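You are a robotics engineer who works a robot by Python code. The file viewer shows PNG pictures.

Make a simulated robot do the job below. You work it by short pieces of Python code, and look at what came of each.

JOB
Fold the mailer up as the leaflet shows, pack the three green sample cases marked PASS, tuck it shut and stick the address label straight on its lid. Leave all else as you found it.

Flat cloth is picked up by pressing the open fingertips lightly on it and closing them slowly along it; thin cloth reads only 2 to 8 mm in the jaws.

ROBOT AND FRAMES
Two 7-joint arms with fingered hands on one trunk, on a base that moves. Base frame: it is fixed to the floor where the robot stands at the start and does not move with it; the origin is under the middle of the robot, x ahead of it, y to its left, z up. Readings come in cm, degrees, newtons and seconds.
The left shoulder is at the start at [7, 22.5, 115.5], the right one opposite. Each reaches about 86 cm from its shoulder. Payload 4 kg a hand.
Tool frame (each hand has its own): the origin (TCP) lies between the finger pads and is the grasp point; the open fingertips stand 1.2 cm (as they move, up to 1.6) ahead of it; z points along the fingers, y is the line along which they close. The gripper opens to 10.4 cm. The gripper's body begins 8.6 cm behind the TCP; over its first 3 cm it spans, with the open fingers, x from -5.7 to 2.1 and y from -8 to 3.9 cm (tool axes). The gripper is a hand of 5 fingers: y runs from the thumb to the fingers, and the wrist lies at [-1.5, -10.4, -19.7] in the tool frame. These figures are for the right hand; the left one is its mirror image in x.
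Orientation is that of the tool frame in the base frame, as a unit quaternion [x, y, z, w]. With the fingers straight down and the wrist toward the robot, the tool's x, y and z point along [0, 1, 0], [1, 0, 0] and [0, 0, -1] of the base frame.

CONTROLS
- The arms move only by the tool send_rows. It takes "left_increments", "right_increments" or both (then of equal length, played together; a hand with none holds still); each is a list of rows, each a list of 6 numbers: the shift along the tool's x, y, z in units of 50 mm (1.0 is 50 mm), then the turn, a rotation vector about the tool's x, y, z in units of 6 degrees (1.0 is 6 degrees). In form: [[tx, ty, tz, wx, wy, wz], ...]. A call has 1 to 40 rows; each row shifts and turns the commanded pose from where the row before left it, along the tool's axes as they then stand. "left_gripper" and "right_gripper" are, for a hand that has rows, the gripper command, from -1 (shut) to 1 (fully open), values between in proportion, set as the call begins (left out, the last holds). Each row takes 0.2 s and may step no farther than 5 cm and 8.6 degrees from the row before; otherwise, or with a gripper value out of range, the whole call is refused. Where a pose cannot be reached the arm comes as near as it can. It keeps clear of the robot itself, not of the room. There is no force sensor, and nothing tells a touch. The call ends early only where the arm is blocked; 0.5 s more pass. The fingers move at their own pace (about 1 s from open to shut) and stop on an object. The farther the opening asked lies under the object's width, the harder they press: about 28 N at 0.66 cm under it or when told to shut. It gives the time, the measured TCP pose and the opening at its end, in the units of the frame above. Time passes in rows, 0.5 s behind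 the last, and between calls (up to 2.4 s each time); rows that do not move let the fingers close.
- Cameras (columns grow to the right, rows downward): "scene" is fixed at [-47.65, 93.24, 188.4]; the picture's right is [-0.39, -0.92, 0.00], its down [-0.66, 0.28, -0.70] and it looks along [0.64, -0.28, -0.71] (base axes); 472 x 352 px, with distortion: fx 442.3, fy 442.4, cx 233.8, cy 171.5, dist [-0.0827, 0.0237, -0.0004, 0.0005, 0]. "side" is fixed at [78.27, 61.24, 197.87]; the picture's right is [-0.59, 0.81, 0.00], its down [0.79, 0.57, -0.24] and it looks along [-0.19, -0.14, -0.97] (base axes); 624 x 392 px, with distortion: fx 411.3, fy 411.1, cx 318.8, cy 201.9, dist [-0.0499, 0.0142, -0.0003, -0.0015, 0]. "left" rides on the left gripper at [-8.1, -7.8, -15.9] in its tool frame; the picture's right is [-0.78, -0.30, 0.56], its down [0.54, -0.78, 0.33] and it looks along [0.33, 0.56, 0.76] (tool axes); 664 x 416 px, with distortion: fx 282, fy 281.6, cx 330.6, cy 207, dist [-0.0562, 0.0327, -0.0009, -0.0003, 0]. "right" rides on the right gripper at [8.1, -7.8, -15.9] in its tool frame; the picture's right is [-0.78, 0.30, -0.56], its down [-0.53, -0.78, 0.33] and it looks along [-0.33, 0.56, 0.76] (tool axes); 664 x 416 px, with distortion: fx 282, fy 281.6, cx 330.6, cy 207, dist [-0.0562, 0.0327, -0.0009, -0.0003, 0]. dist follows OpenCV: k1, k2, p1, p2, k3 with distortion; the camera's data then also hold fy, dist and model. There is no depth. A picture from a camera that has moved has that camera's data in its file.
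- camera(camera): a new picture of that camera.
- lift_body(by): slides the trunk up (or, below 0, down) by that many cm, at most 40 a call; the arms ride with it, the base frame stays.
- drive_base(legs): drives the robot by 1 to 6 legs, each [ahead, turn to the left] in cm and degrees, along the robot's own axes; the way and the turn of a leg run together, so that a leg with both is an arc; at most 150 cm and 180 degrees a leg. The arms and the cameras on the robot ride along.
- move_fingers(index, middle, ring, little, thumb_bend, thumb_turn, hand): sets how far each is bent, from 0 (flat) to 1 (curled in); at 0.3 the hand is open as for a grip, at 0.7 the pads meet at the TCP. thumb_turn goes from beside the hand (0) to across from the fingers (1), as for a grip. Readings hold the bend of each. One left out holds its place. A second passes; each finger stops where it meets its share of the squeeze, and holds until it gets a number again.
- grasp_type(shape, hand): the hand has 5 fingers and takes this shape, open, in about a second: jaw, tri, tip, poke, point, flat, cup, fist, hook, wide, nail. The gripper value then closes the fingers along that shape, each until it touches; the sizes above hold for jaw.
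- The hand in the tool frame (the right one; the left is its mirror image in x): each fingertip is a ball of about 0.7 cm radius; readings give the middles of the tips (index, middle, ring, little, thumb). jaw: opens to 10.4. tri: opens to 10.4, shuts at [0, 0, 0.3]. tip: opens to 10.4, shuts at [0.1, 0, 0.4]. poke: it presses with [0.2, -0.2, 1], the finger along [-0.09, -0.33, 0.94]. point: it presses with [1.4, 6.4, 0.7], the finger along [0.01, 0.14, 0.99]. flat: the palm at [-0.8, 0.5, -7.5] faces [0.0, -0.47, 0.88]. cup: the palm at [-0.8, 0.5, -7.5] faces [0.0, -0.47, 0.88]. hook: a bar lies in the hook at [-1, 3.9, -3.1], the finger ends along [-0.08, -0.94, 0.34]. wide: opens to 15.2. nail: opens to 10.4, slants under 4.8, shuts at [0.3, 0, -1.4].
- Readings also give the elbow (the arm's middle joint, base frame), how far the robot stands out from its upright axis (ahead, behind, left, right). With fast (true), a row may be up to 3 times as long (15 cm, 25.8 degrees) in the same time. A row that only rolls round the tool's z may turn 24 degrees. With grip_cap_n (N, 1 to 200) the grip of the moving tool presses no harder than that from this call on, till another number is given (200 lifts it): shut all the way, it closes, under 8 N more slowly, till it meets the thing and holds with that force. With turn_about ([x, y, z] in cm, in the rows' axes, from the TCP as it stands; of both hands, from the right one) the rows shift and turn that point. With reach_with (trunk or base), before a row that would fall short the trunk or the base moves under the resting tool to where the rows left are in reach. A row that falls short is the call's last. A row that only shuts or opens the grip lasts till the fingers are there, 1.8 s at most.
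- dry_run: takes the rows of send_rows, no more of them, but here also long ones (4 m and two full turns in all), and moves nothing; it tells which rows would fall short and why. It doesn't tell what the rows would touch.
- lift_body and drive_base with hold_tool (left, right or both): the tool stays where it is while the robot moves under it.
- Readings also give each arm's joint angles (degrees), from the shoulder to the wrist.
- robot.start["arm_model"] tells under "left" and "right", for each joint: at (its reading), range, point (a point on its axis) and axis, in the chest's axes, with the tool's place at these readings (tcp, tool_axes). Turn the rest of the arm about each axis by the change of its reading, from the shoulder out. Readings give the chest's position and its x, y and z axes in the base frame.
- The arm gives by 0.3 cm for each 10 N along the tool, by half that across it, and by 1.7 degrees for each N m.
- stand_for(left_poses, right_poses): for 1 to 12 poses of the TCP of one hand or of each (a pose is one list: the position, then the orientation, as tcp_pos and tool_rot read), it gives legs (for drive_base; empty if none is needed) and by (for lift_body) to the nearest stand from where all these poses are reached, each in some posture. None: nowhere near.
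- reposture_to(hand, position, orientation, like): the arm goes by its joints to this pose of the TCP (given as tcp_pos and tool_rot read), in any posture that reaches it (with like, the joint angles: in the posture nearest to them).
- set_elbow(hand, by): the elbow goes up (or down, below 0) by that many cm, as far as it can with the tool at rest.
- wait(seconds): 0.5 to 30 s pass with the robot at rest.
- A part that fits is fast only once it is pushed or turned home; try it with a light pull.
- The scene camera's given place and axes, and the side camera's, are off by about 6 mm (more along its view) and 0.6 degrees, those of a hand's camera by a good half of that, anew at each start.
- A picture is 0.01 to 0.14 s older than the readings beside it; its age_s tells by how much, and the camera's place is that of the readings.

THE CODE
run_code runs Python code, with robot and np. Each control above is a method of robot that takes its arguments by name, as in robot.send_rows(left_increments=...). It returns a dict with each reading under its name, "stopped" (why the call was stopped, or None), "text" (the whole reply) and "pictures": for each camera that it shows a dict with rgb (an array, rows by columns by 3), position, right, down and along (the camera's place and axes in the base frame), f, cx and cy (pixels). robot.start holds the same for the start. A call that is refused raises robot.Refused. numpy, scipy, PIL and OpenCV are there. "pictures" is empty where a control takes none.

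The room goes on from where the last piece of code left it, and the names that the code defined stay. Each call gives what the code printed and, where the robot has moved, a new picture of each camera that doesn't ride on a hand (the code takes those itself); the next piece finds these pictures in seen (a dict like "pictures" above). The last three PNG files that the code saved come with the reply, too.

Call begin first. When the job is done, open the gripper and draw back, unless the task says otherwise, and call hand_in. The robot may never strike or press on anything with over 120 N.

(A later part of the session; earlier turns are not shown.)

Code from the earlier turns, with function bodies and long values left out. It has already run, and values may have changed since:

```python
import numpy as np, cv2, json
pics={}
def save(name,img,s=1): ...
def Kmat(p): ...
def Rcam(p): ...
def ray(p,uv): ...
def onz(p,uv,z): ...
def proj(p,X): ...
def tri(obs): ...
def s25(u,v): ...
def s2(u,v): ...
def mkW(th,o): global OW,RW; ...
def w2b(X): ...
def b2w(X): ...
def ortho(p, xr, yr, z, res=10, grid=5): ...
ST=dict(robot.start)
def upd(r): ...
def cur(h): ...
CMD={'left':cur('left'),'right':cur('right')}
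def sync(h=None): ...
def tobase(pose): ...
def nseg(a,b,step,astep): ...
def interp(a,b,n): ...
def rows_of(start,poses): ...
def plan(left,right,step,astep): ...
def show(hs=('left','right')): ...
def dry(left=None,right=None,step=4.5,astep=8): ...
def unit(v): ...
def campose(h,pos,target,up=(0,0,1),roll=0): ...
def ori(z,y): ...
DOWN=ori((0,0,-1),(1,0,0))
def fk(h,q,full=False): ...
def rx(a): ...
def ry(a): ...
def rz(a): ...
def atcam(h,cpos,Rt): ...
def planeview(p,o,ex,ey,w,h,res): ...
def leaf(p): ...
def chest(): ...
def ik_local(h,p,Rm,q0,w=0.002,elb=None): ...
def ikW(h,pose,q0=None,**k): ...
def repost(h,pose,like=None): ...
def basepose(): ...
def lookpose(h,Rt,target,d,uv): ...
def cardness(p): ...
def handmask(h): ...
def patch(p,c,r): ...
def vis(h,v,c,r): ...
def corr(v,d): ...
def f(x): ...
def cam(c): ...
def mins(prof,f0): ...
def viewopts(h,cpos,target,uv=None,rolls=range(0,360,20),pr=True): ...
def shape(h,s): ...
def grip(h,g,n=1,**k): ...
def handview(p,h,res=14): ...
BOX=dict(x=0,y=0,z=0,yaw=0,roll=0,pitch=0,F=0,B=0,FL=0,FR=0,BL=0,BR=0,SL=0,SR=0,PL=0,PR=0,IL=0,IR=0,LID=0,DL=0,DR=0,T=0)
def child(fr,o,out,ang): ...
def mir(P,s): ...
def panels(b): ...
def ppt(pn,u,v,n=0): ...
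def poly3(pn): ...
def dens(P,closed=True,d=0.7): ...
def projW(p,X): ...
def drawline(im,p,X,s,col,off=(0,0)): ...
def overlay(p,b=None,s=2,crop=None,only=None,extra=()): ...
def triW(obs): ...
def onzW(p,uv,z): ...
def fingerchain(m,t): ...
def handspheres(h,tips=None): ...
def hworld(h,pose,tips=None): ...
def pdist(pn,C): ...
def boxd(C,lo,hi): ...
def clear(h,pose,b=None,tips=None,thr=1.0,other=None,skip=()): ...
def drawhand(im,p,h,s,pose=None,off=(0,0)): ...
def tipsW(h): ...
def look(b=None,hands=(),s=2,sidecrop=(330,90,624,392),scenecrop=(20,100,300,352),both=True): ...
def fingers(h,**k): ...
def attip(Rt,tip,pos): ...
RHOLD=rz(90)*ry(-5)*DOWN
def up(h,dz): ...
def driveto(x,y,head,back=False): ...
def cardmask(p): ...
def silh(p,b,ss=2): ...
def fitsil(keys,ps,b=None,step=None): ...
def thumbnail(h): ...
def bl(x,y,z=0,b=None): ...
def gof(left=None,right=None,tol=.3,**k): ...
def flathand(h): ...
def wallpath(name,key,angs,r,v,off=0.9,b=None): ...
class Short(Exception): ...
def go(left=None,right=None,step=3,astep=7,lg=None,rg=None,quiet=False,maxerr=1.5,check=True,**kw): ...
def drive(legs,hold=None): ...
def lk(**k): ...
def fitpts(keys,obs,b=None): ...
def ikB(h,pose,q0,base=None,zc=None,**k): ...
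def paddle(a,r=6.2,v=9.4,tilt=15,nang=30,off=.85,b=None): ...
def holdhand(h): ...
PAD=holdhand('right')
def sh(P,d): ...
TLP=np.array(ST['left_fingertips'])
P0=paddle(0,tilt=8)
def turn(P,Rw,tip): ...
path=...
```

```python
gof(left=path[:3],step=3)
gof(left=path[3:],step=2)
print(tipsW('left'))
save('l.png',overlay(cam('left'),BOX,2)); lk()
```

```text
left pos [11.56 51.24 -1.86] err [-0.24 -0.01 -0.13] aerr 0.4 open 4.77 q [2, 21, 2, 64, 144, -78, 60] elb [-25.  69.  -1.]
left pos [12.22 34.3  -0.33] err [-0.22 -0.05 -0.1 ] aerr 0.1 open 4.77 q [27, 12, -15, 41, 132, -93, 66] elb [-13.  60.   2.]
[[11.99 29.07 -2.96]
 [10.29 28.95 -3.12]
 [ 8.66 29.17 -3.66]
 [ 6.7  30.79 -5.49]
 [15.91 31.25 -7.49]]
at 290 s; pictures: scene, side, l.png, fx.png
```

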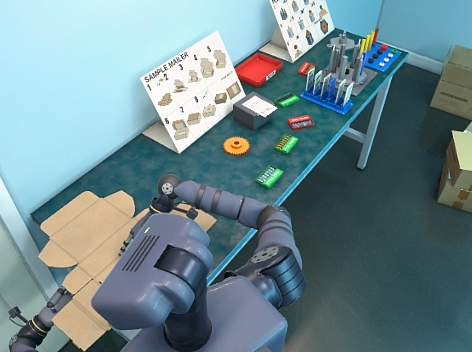

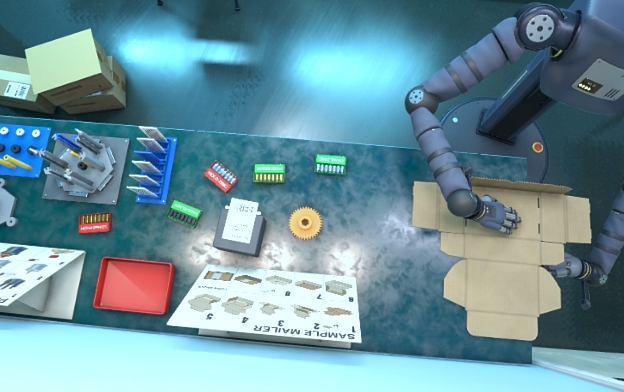

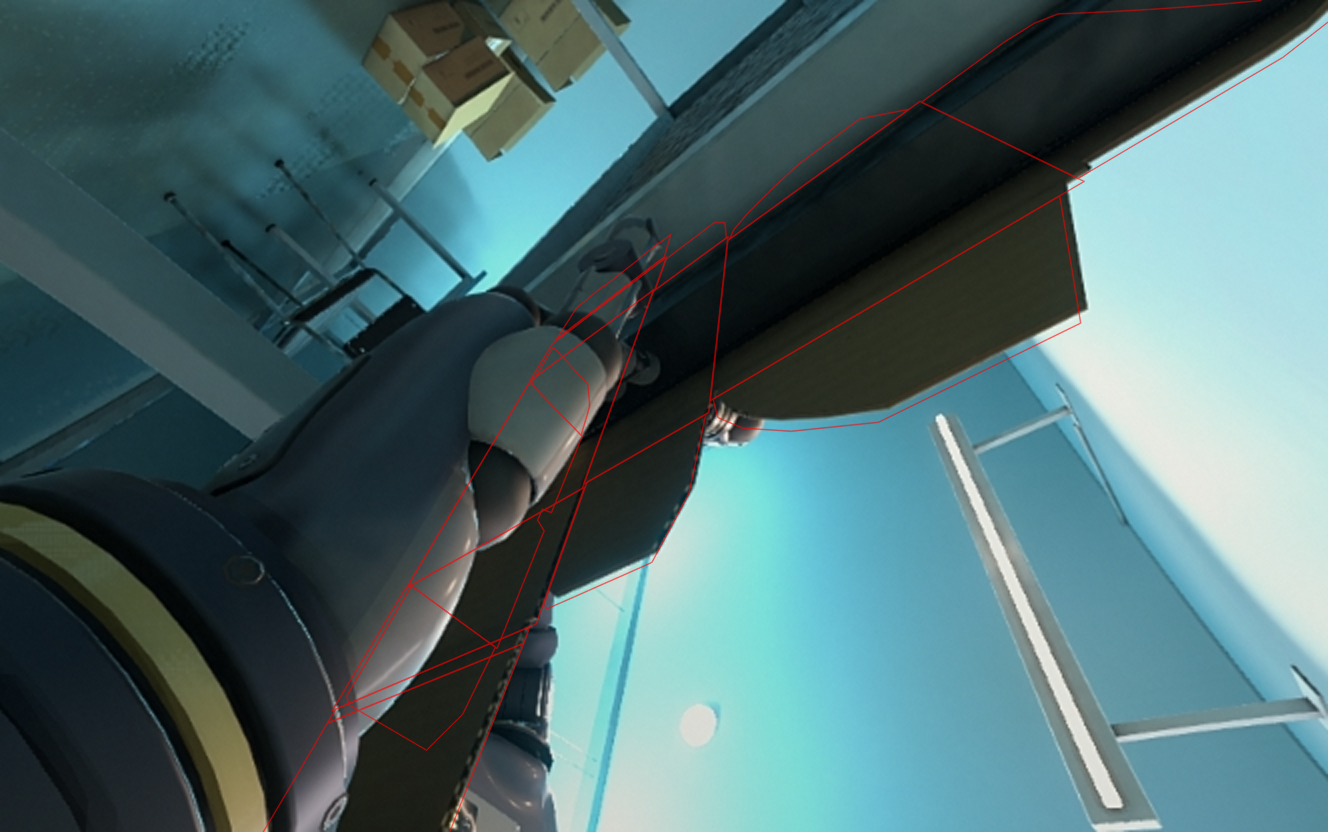

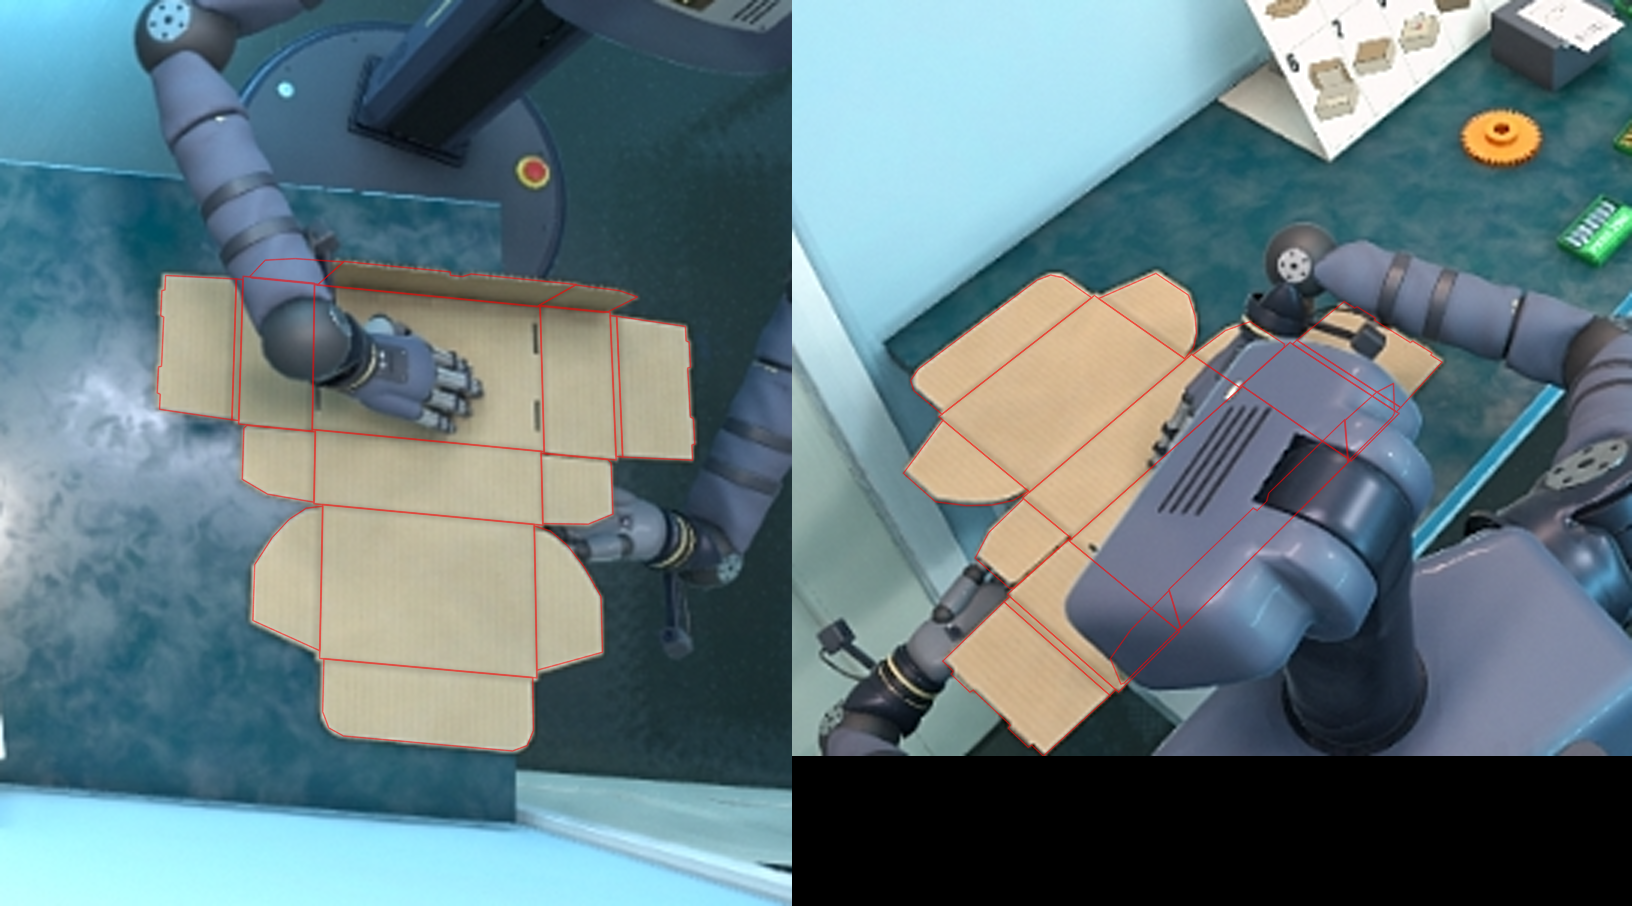

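```python
go(left=[paddle(a,tilt=8,v=9.2) for a in range(0,46,5)],step=.8); print(tipsW('left')[:3],tipsW('right')[:3])
BOX['B']=40
lk(hands=['right'])
```

```text
left pos [ 9.28 32.69  5.44] err [-0.04  0.02 -0.32] aerr 0.4 open 4.85 q [33, 15, -18, 53, 122, -94, 38] elb [-10.  61.   4.]
[[10.9  27.61  3.43]
 [ 9.89 27.39  2.12]
 [ 9.12 27.55  0.58]] [[-0.9  22.04  0.58]
 [ 1.08 23.09  0.47]
 [ 3.   21.94  0.41]]
at 293 s; pictures: scene, side, fx.png, right.png
```

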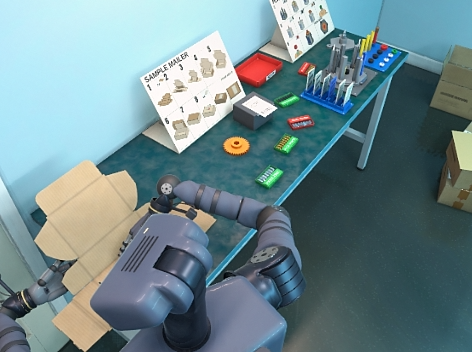

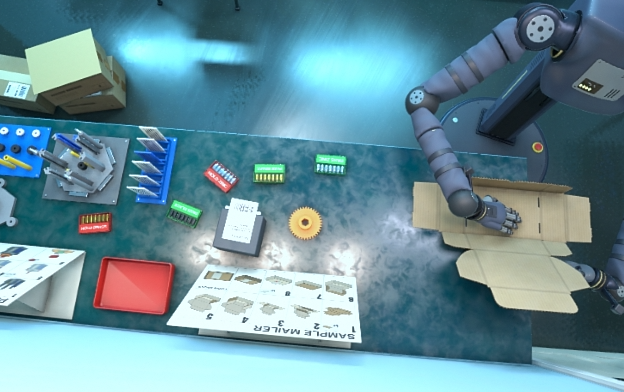

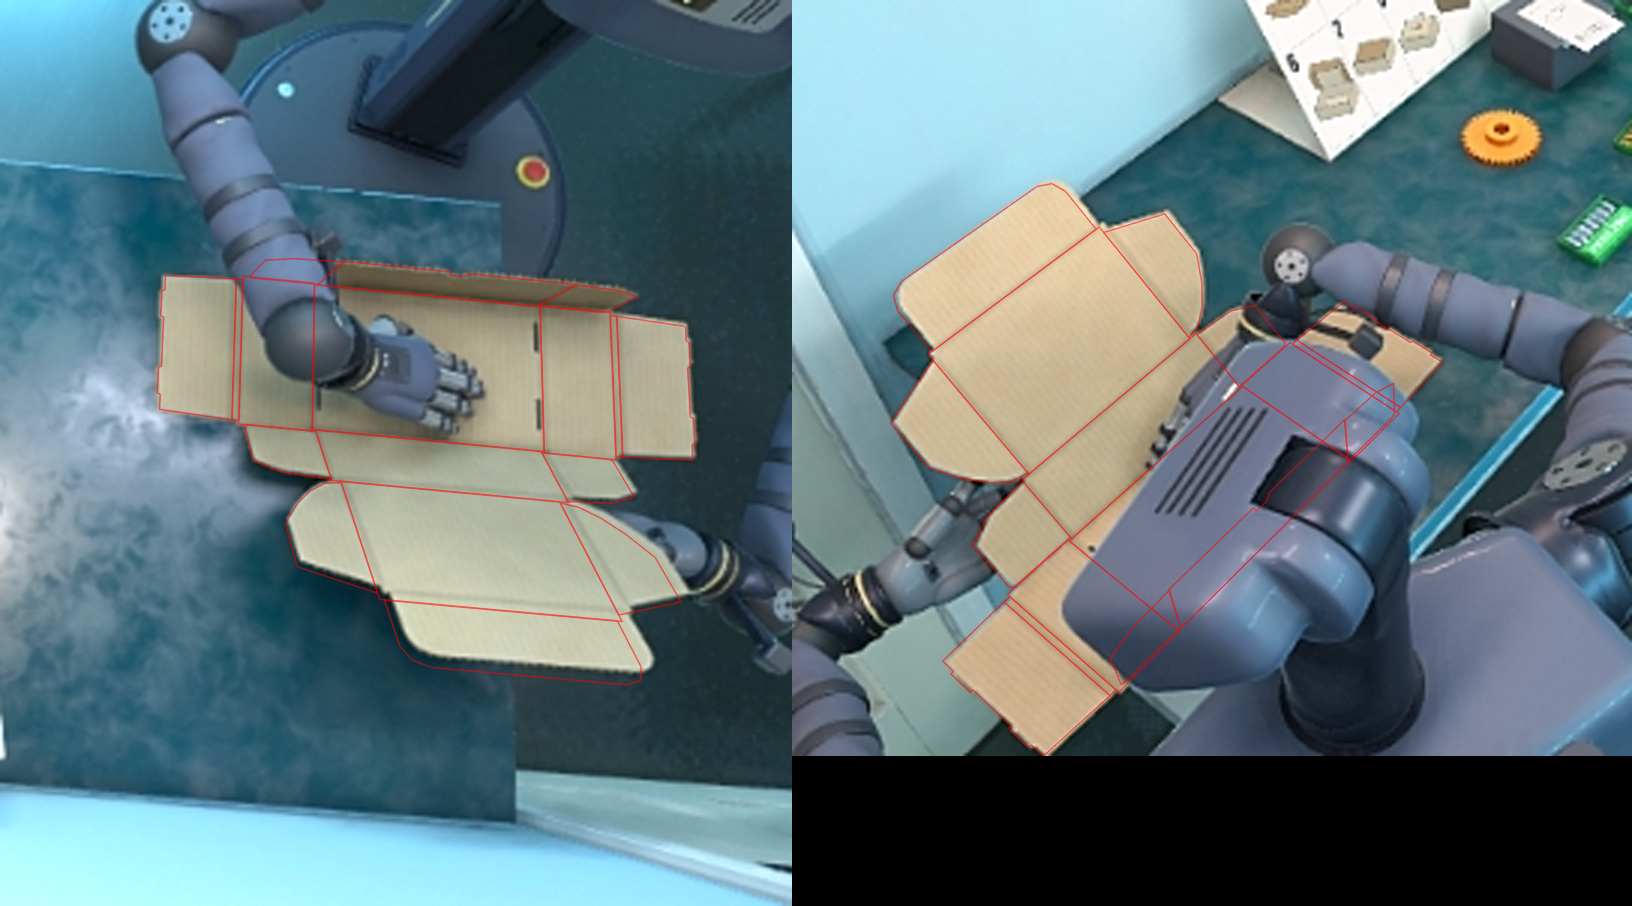

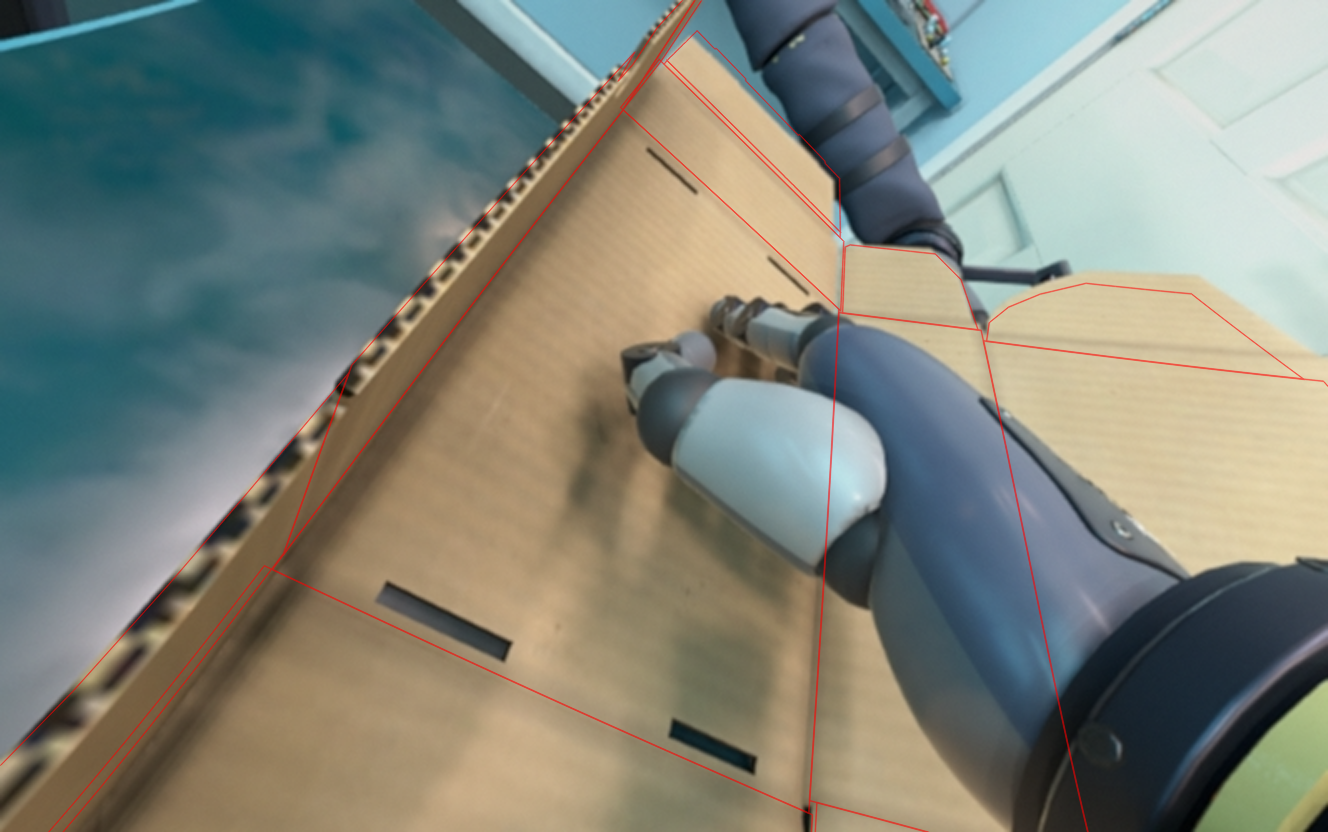

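```python
go(left=[paddle(a,tilt=8,v=9.2) for a in range(50,86,5)],step=.8); print(tipsW('left')[:3],tipsW('right')[:3])
fitsil(['B','LID'],[cam('side'),cam('scene')],dict(BOX,B=80))
go(left=[paddle(a,tilt=8,v=9.2) for a in range(80,24,-5)],step=1.5)
BOX.update(fitsil(['B','LID'],[cam('side'),cam('scene')],dict(BOX,B=38)))
lk()
for x,y,pit in[(-2.6,-5,-5),(-2.6,-8,-8),(-2.6,-9.5,-8),(-2.6,-10,-10)]:
    P=attip(rz(90)*ry(pit)*DOWN,PAD,bl(x,y,.7)); print(x,y,pit)
    for B,LID in((120,0),(132,0),(132,-15)): print('   ',B,LID,clear('right',P,dict(BOX,B=B,LID=LID),thr=.8,skip=('ixT','miT','riT','ix','mi','ri','thT')))
```

```text
left pos [ 4.87 32.68  6.43] err [ 0.01 -0.05 -0.07] aerr 0.4 open 4.71 q [30, 20, -17, 74, 110, -90, 16] elb [-11.  64.   4.]
[[ 7.63 27.32  6.06]
 [ 7.49 27.26  4.2 ]
 [ 7.87 27.49  2.66]] [[-0.88 21.86  0.6 ]
 [ 0.99 22.93  0.44]
 [ 3.03 21.85  0.52]]
{'B': 82.48, 'LID': -0.12} 5446
left pos [10.9  32.46  4.16] err [-0.19 -0.2  -0.14] aerr 0.4 open 4.83 q [32, 13, -18, 47, 127, -94, 50] elb [-11.  60.   3.]
{'B': 41.02, 'LID': 3.13} 6844
-2.6 -5 -5
    120 0 {'F': ('th', 0.3), 'FR': ('th', 0.3), 'LID': ('li', 0.7), 'DR': ('palm', -0.5)}
    132 0 {'F': ('th', 0.3), 'B': ('li', 0.3), 'FR': ('th', 0.3), 'LID': ('li', -1.0), 'DR': ('palm', -1.6)}
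    132 -15 {'F': ('th', 0.3), 'B': ('li', 0.3), 'FR': ('th', 0.3), 'LID': ('li', -0.6), 'DR': ('palm', -1.4)}
-2.6 -8 -8
    120 0 {'FR': ('th', 0.3)}
    132 0 {'B': ('li', 0.3), 'FR': ('th', 0.3), 'BR': ('li', 0.5), 'LID': ('li', -0.1), 'DR': ('li', -0.9)}
    132 -15 {'B': ('li', 0.3), 'FR': ('th', 0.3), 'BR': ('li', 0.5), 'LID': ('li', 0.1), 'DR': ('li', -0.5)}
-2.6 -9.5 -8
    120 0 {'FR': ('th', 0.3)}
    132 0 {'B': ('li', 0.6), 'FR': ('th', 0.3), 'BR': ('li', 0.4), 'DR': ('li', -0.6)}
    132 -15 {'B': ('li', 0.6), 'FR': ('th', 0.3), 'BR': ('li', 0.4), 'DR': ('li', -0.3)}
-2.6 -10 -10
    120 0 {'FR': ('th', 0.3)}
    132 0 {'FR': ('th', 0.3), 'BR': ('li', 0.4), 'DR': ('li', -0.4)}
    132 -15 {'FR': ('th', 0.3), 'BR': ('li', 0.4), 'DR': ('li', -0.1)}
at 299 s; pictures: scene, side, fx.png
```

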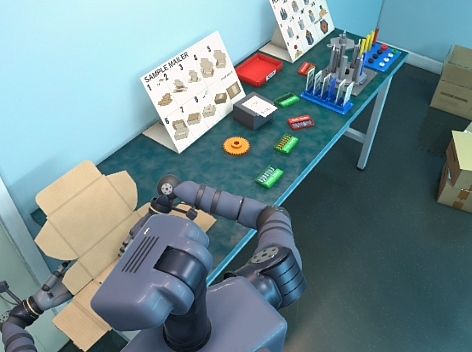

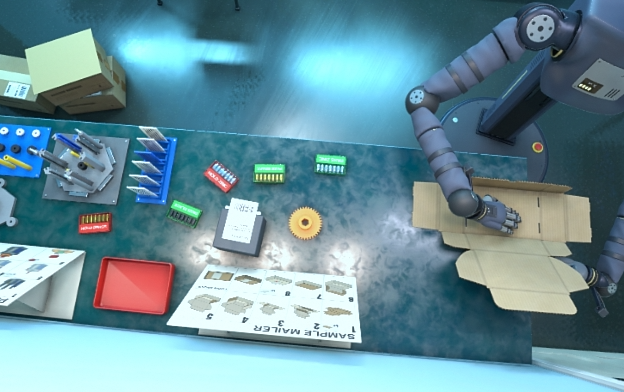

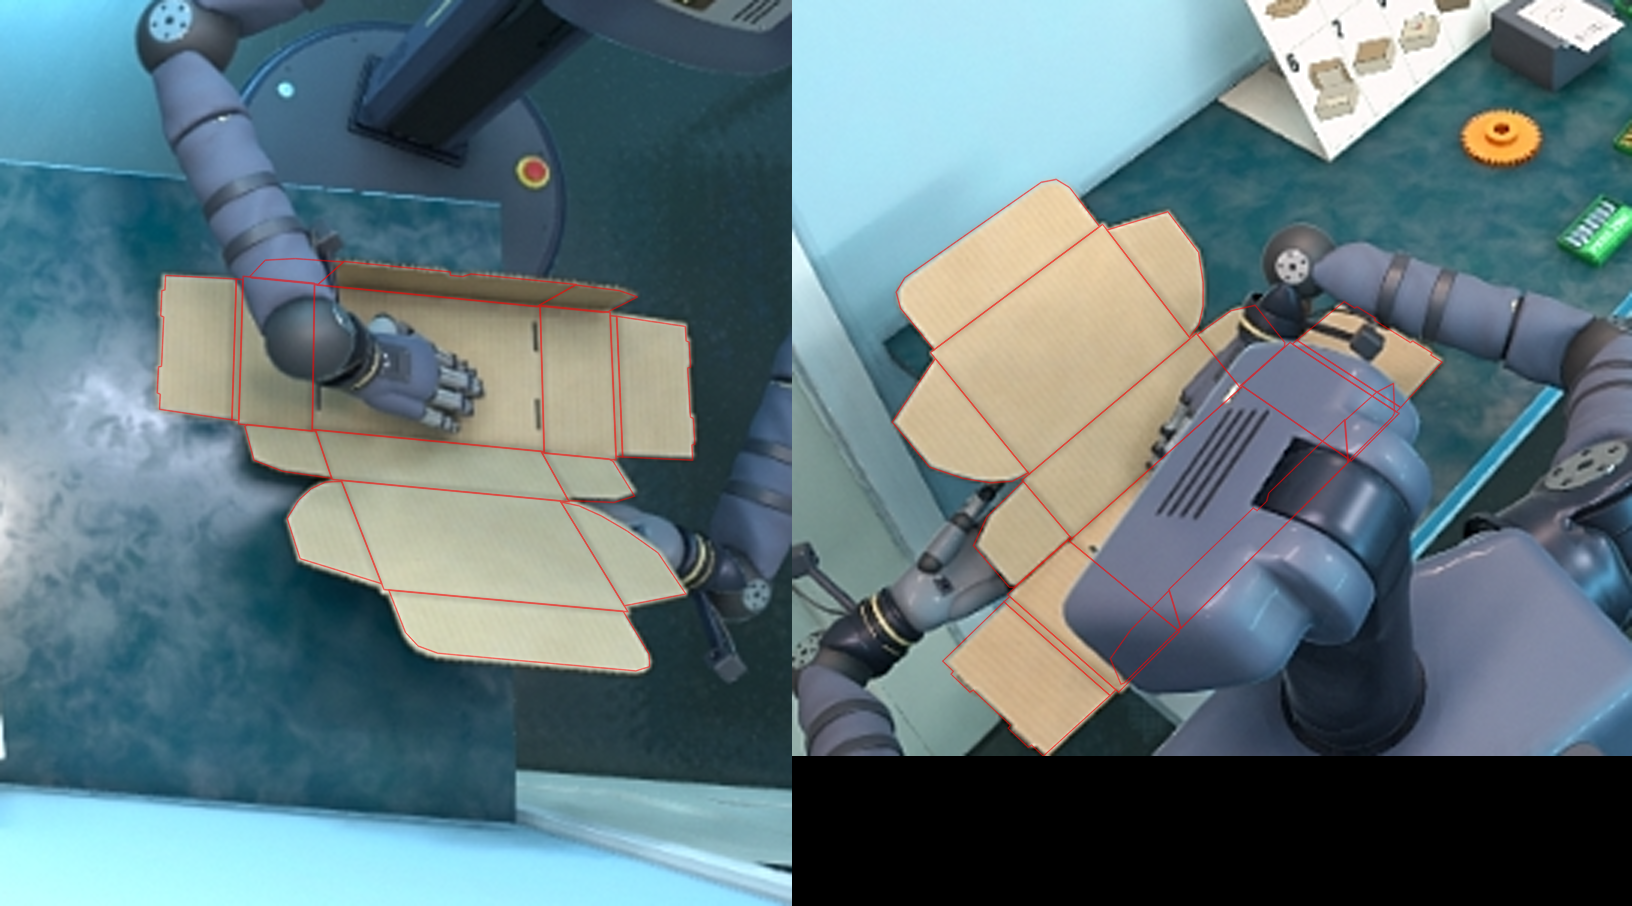

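```python
RH2=rz(90)*ry(-7)*DOWN
go(right=attip(RHOLD,PAD,bl(2.4,3.5,2.5)),step=1,quiet=True)
gof(right=attip(RH2,PAD,bl(-2.2,-8.5,2.5)),step=2)
go(right=attip(RH2,PAD,bl(-2.2,-8.5,-0.6)),step=.5); print(tipsW('right'))
go(left=[paddle(a,tilt=8,v=9.0) for a in range(30,111,5)],step=1); print(tipsW('left')[:3],tipsW('right')[:3])
BOX.update(fitsil(['B','LID'],[cam('side'),cam('scene')],dict(BOX,B=106,LID=0)))
lk(hands=['right'])
```

```text
right pos [-4.9   1.3   0.14] err [-0.1  -0.04 -0.21] aerr 0.4 open 4.53 q [43, 54, -42, 90, 107, -89, -79] elb [-34. -14.  16.]
right pos [-4.73  1.4  -2.13] err [0.07 0.07 0.62] aerr 2.1 open 5.56 q [40, 53, -42, 87, 108, -87, -83] elb [-34. -14.  15.]
[[-5.47  9.81  0.6 ]
 [-3.8  10.82  0.33]
 [-1.8   9.6   0.45]
 [ 0.33  7.7   1.61]
 [-8.26  3.31  1.25]]
left pos [ 2.05 32.29  5.28] err [-0.17 -0.26 -0.1 ] aerr 0.5 open 4.8 q [26, 23, -18, 89, 102, -83, 3] elb [-13.  66.   3.]
[[ 4.54 27.12  6.07]
 [ 5.34 26.96  4.49]
 [ 6.35 27.07  3.17]] [[-5.51 10.33  0.87]
 [-3.96 11.07  0.36]
 [-1.94  9.92  0.32]]
{'B': 113.25, 'LID': -0.73} 6975
at 309 s; pictures: scene, side, fx.png, right.png
```

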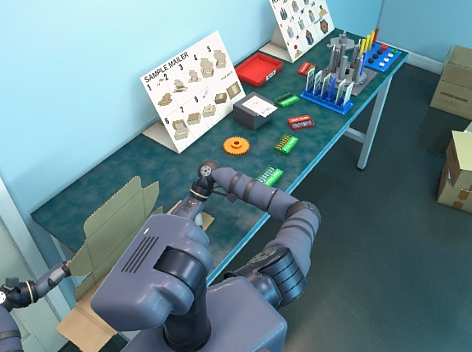

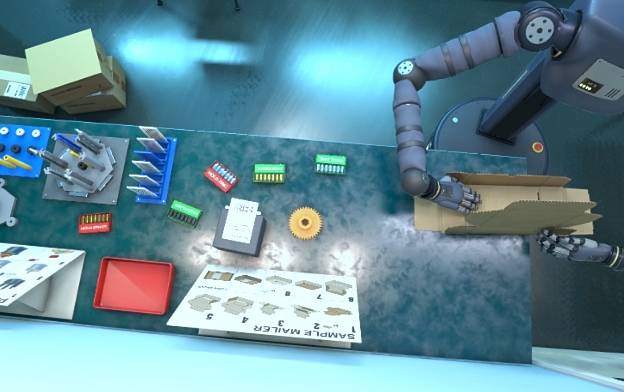

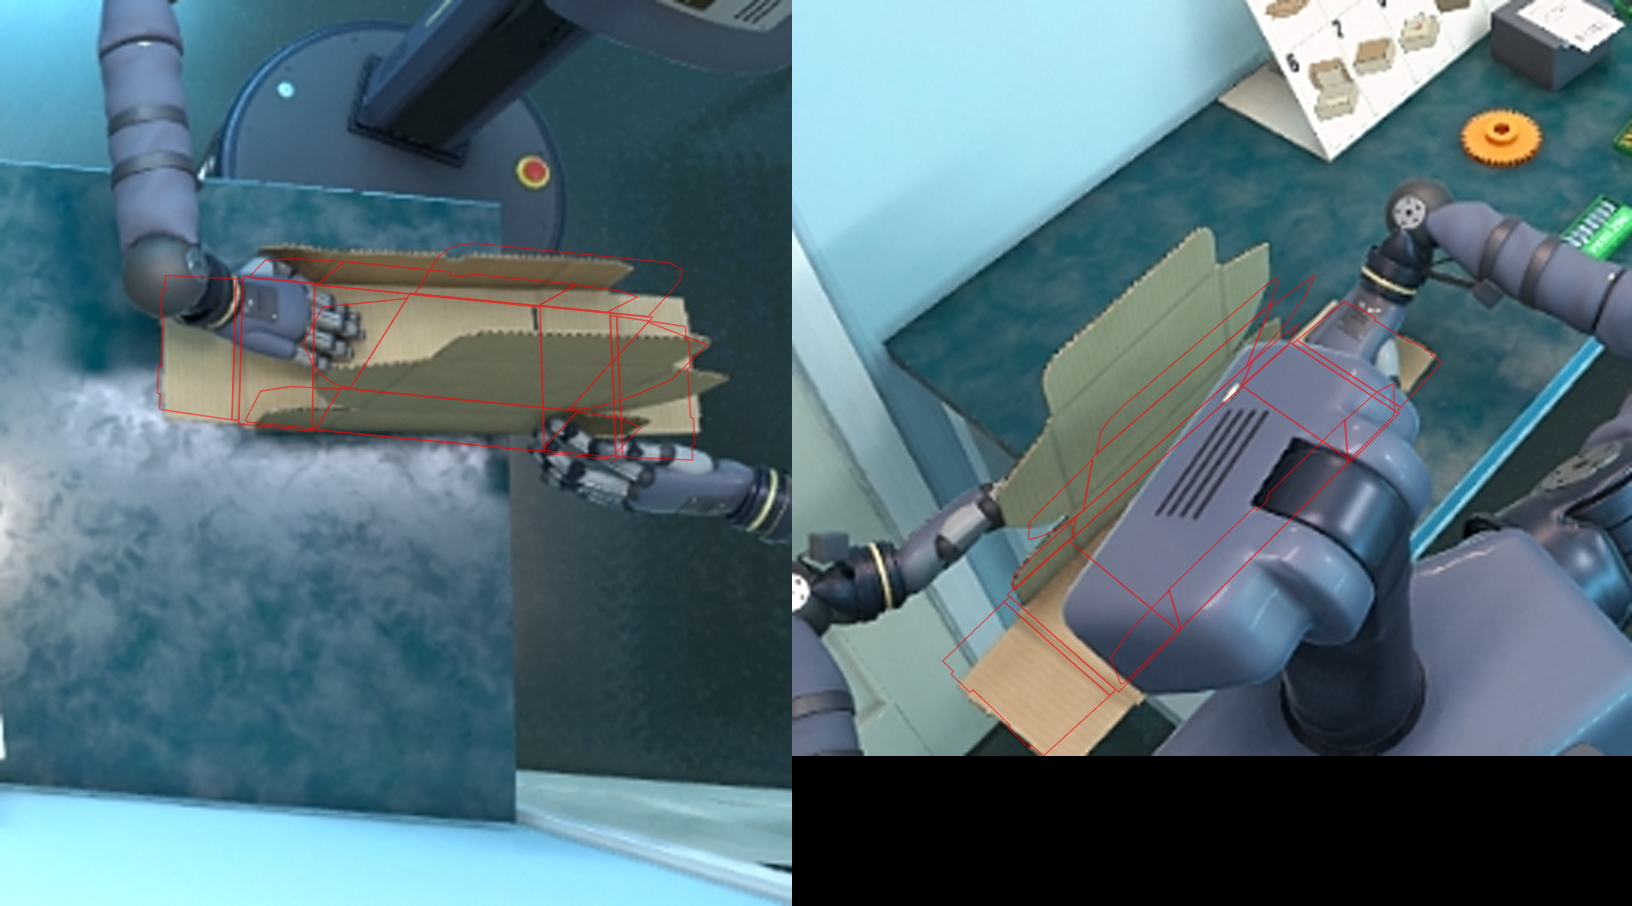

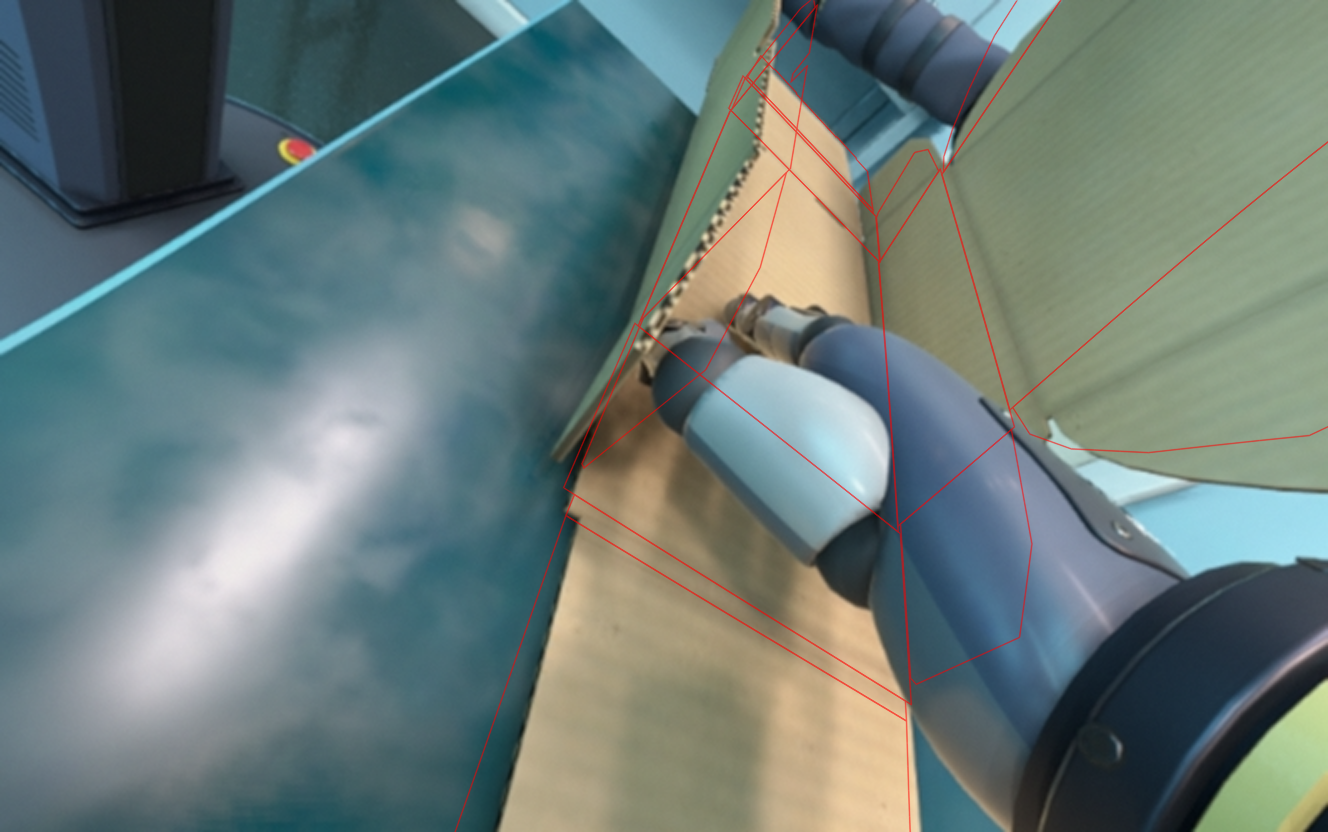

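```python
BOX.update(B=97,LID=0,yaw=3.5,x=-2.2)
ps=[cam('side'),cam('scene')]
BOX.update(fitsil(['x','y','yaw','B','F'],ps)); BOX.update(fitsil(['x','y','yaw','B','LID'],ps))
go(right=sh(CMD['right'],(0.4,0,-.4)),step=.4,quiet=True)
pn=panels(BOX)['B']; O,U,V,N=pn[0]; d=tipsW('left')[0]-O; print('tip in wall',d@U,d@V,d@N)
lk()
```

```text
{'x': -2.36, 'y': 18.7, 'yaw': 3.68, 'B': 109.38, 'F': 81.51} 6200
{'x': -2.37, 'y': 18.68, 'yaw': 3.72, 'B': 81.03, 'LID': 40.8} 5994
tip in wall 5.984455689797905 7.9987876708649965 0.8975035364829962
at 310 s; pictures: scene, side, fx.png
```

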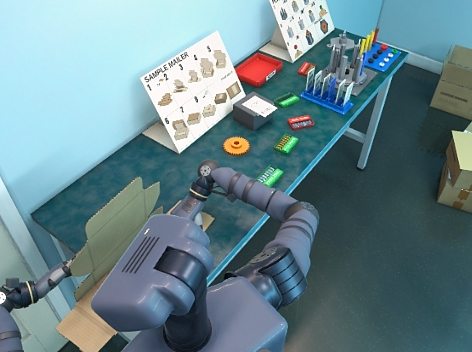

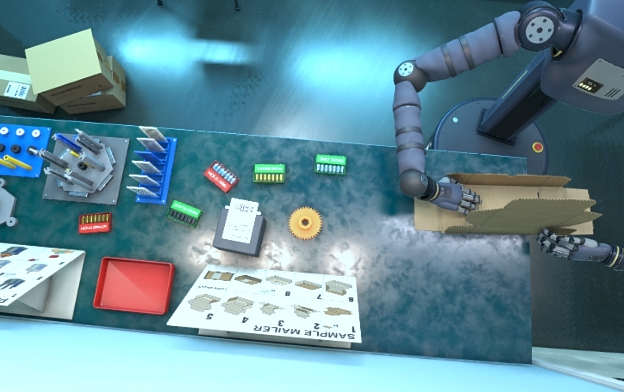

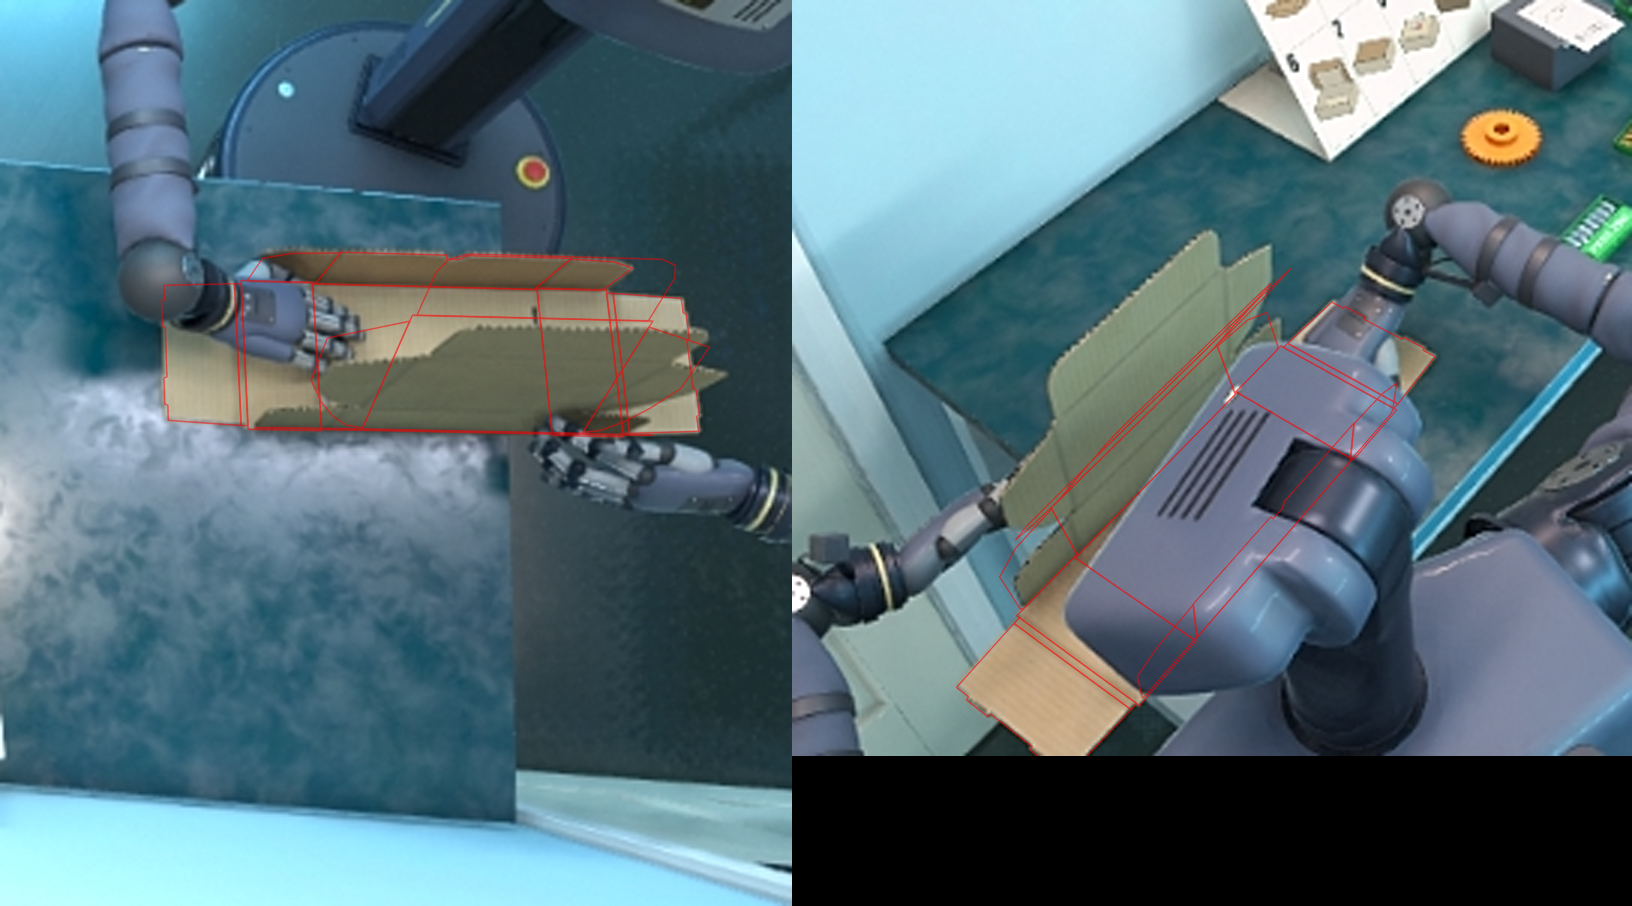

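```python
def sp(x,y): return np.array([(x+.5)/3-.5+360,(y+.5)/3-.5+90])
def cp(x,y): return np.array([(x-792+.5)/3-.5,(y+.5)/3-.5+100])
BOX.update(B=97,LID=0)
BOX.update(fitpts(['B','LID'],[(pics['side'],'DL',(6.4,-11.5),sp(726,375)),(pics['side'],'DR',(6.4,11.5),sp(432,354)),(pics['scene'],'DR',(6.4,11.5),cp(1269,245)),(pics['side'],'BL',(7,-5.5),sp(650,424))]))
pn=panels(BOX)['B']; O,U,V,N=pn[0]; d=tipsW('left')[0]-O; print('tip in wall',d@U,d@V,d@N)
a0=BOX['B']+3
path=[paddle(a,tilt=8,v=8.3,r=6.0-(a-a0)/35*1.3) for a in np.linspace(a0,a0+17,5)]
print(clear('left',path[-1],dict(BOX,B=a0+17),thr=1))
go(left=path,step=.6); print(tipsW('left')[:3],tipsW('right')[:3])
BOX['B']=a0+14
BOX.update(fitsil(['x','y','yaw','B'],[cam('side')])); lk()
```

```text
{'B': 94.89, 'LID': 3.25} res [ -0.   -0.5 -32.    3.5  -1.   -0.2   0.3  -1.1]
tip in wall 6.025209251396076 7.9987876708649965 -0.5622063482789399
{'B': ('ixT', 0.2)}
left pos [-0.02 32.18  4.36] err [-0.17 -0.22  0.08] aerr 0.8 open 4.68 q [19, 24, -16, 98, 98, -77, 3] elb [-17.  68.   2.]
[[ 2.72 27.13  5.66]
 [ 3.74 27.14  3.88]
 [ 4.84 27.33  2.65]] [[-5.24 10.24  0.66]
 [-3.59 11.2   0.26]
 [-1.12 10.51  0.68]]
{'x': -2.54, 'y': 18.7, 'yaw': 4.15, 'B': 110.86} 1068
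at 312 s; pictures: scene, side, fx.png
```

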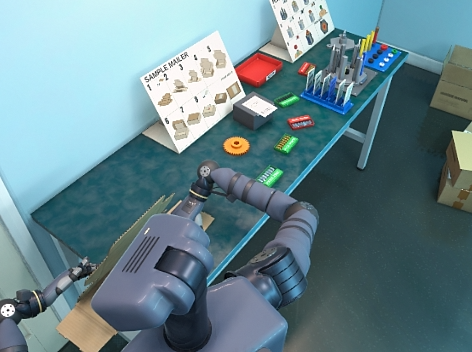

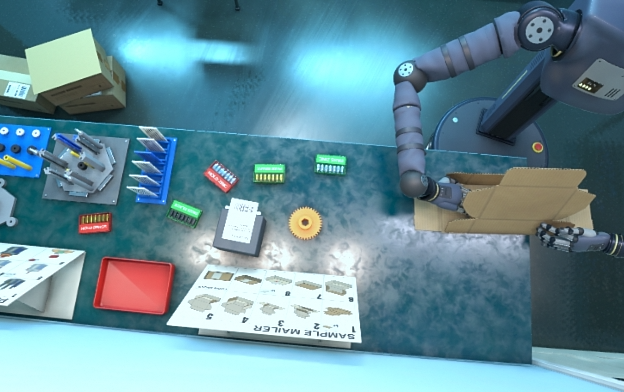

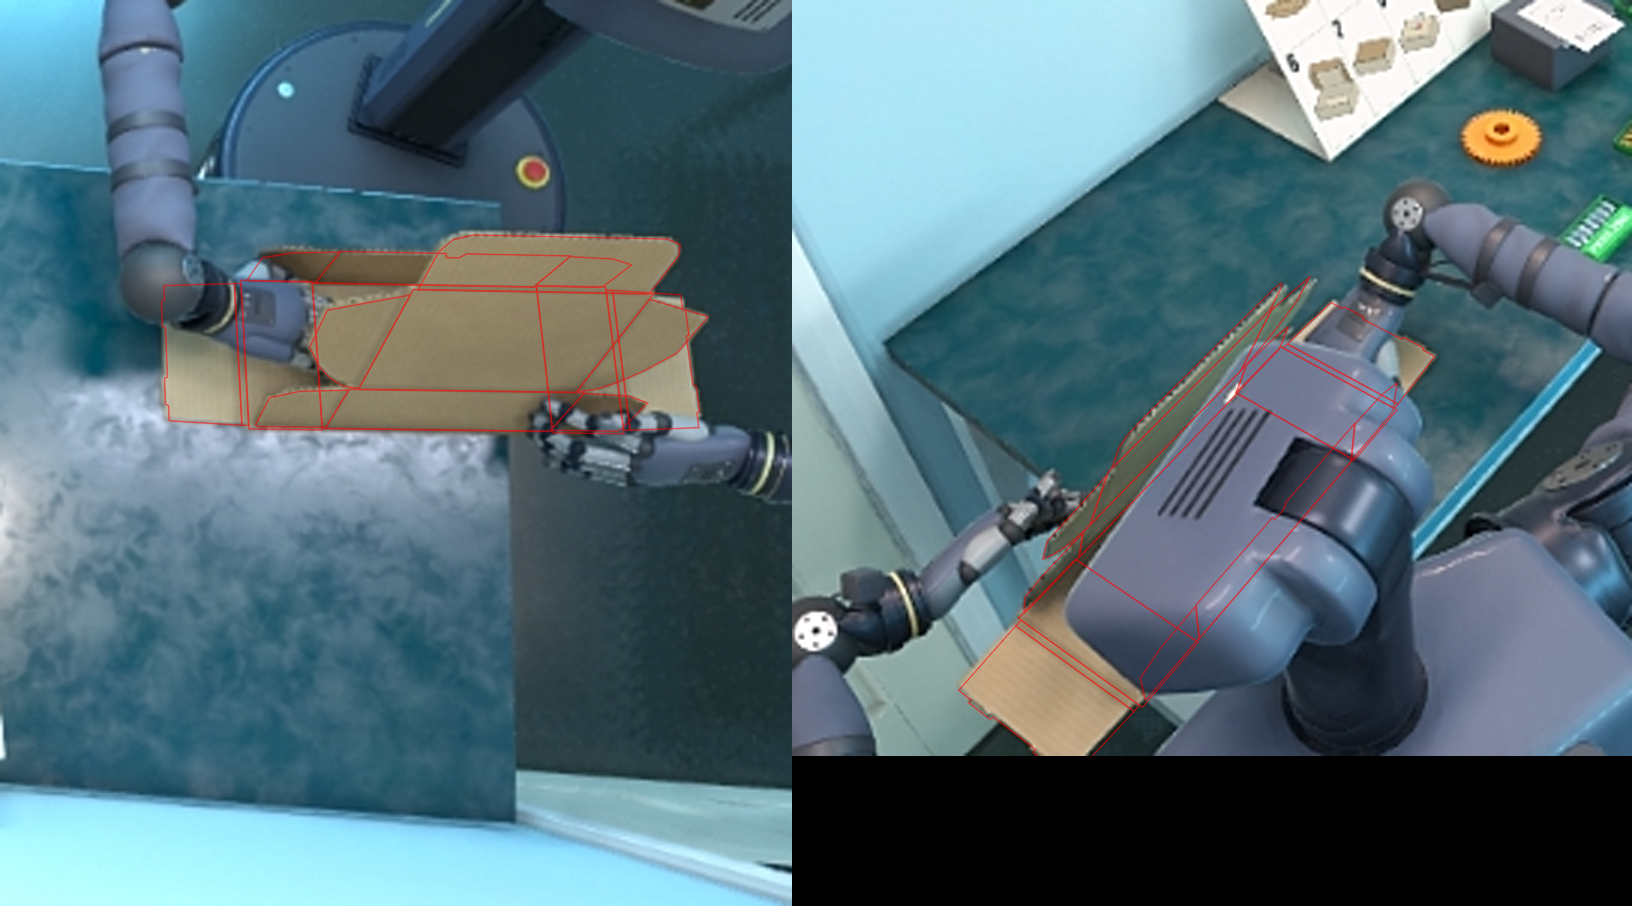

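```python
path=[paddle(a,tilt=8+(a-115)*.3,v=8.3,r=5.35-(a-115)/19*.5) for a in np.linspace(119,134,4)]
print(clear('left',path[-1],dict(BOX,B=132),thr=1))
go(left=path,step=.6); print(tipsW('left')[:3],tipsW('right')[:3])
BOX['B']=128
BOX.update(fitsil(['x','y','yaw','B','LID'],[cam('side')])); a=overlay(pics['side'],BOX,3,(360,90,624,392))
go(left=[paddle(a,tilt=12,v=8.8,r=5.8) for a in (120,105,90,75)],step=1)
BOX.update(B=90,LID=3); BOX.update(fitsil(['B'],[cam('side')])); lk(); save('a.png',a)
```

```text
{'B': ('ixT', 0.0)}
left pos [-1.49 32.    2.85] err [-0.2  -0.31  0.1 ] aerr 1.0 open 4.64 q [14, 28, -18, 113, 83, -69, 1] elb [-19.  70.   2.]
[[ 1.13 26.91  4.5 ]
 [ 2.6  27.09  3.26]
 [ 4.02 27.59  2.39]] [[-5.01 10.16  0.58]
 [-3.74 11.24  0.21]
 [-0.88 10.37  0.58]]
{'x': -2.59, 'y': 18.69, 'yaw': 4.47, 'B': 128.11, 'LID': 3.51} 1319
left pos [ 3.4  33.09  6.44] err [-0.17 -0.14 -0.14] aerr 0.1 open 4.84 q [24, 22, -17, 81, 111, -85, 28] elb [-14.  66.   3.]
{'B': 83.34} 1594
at 316 s; pictures: scene, side, fx.png, a.png
```

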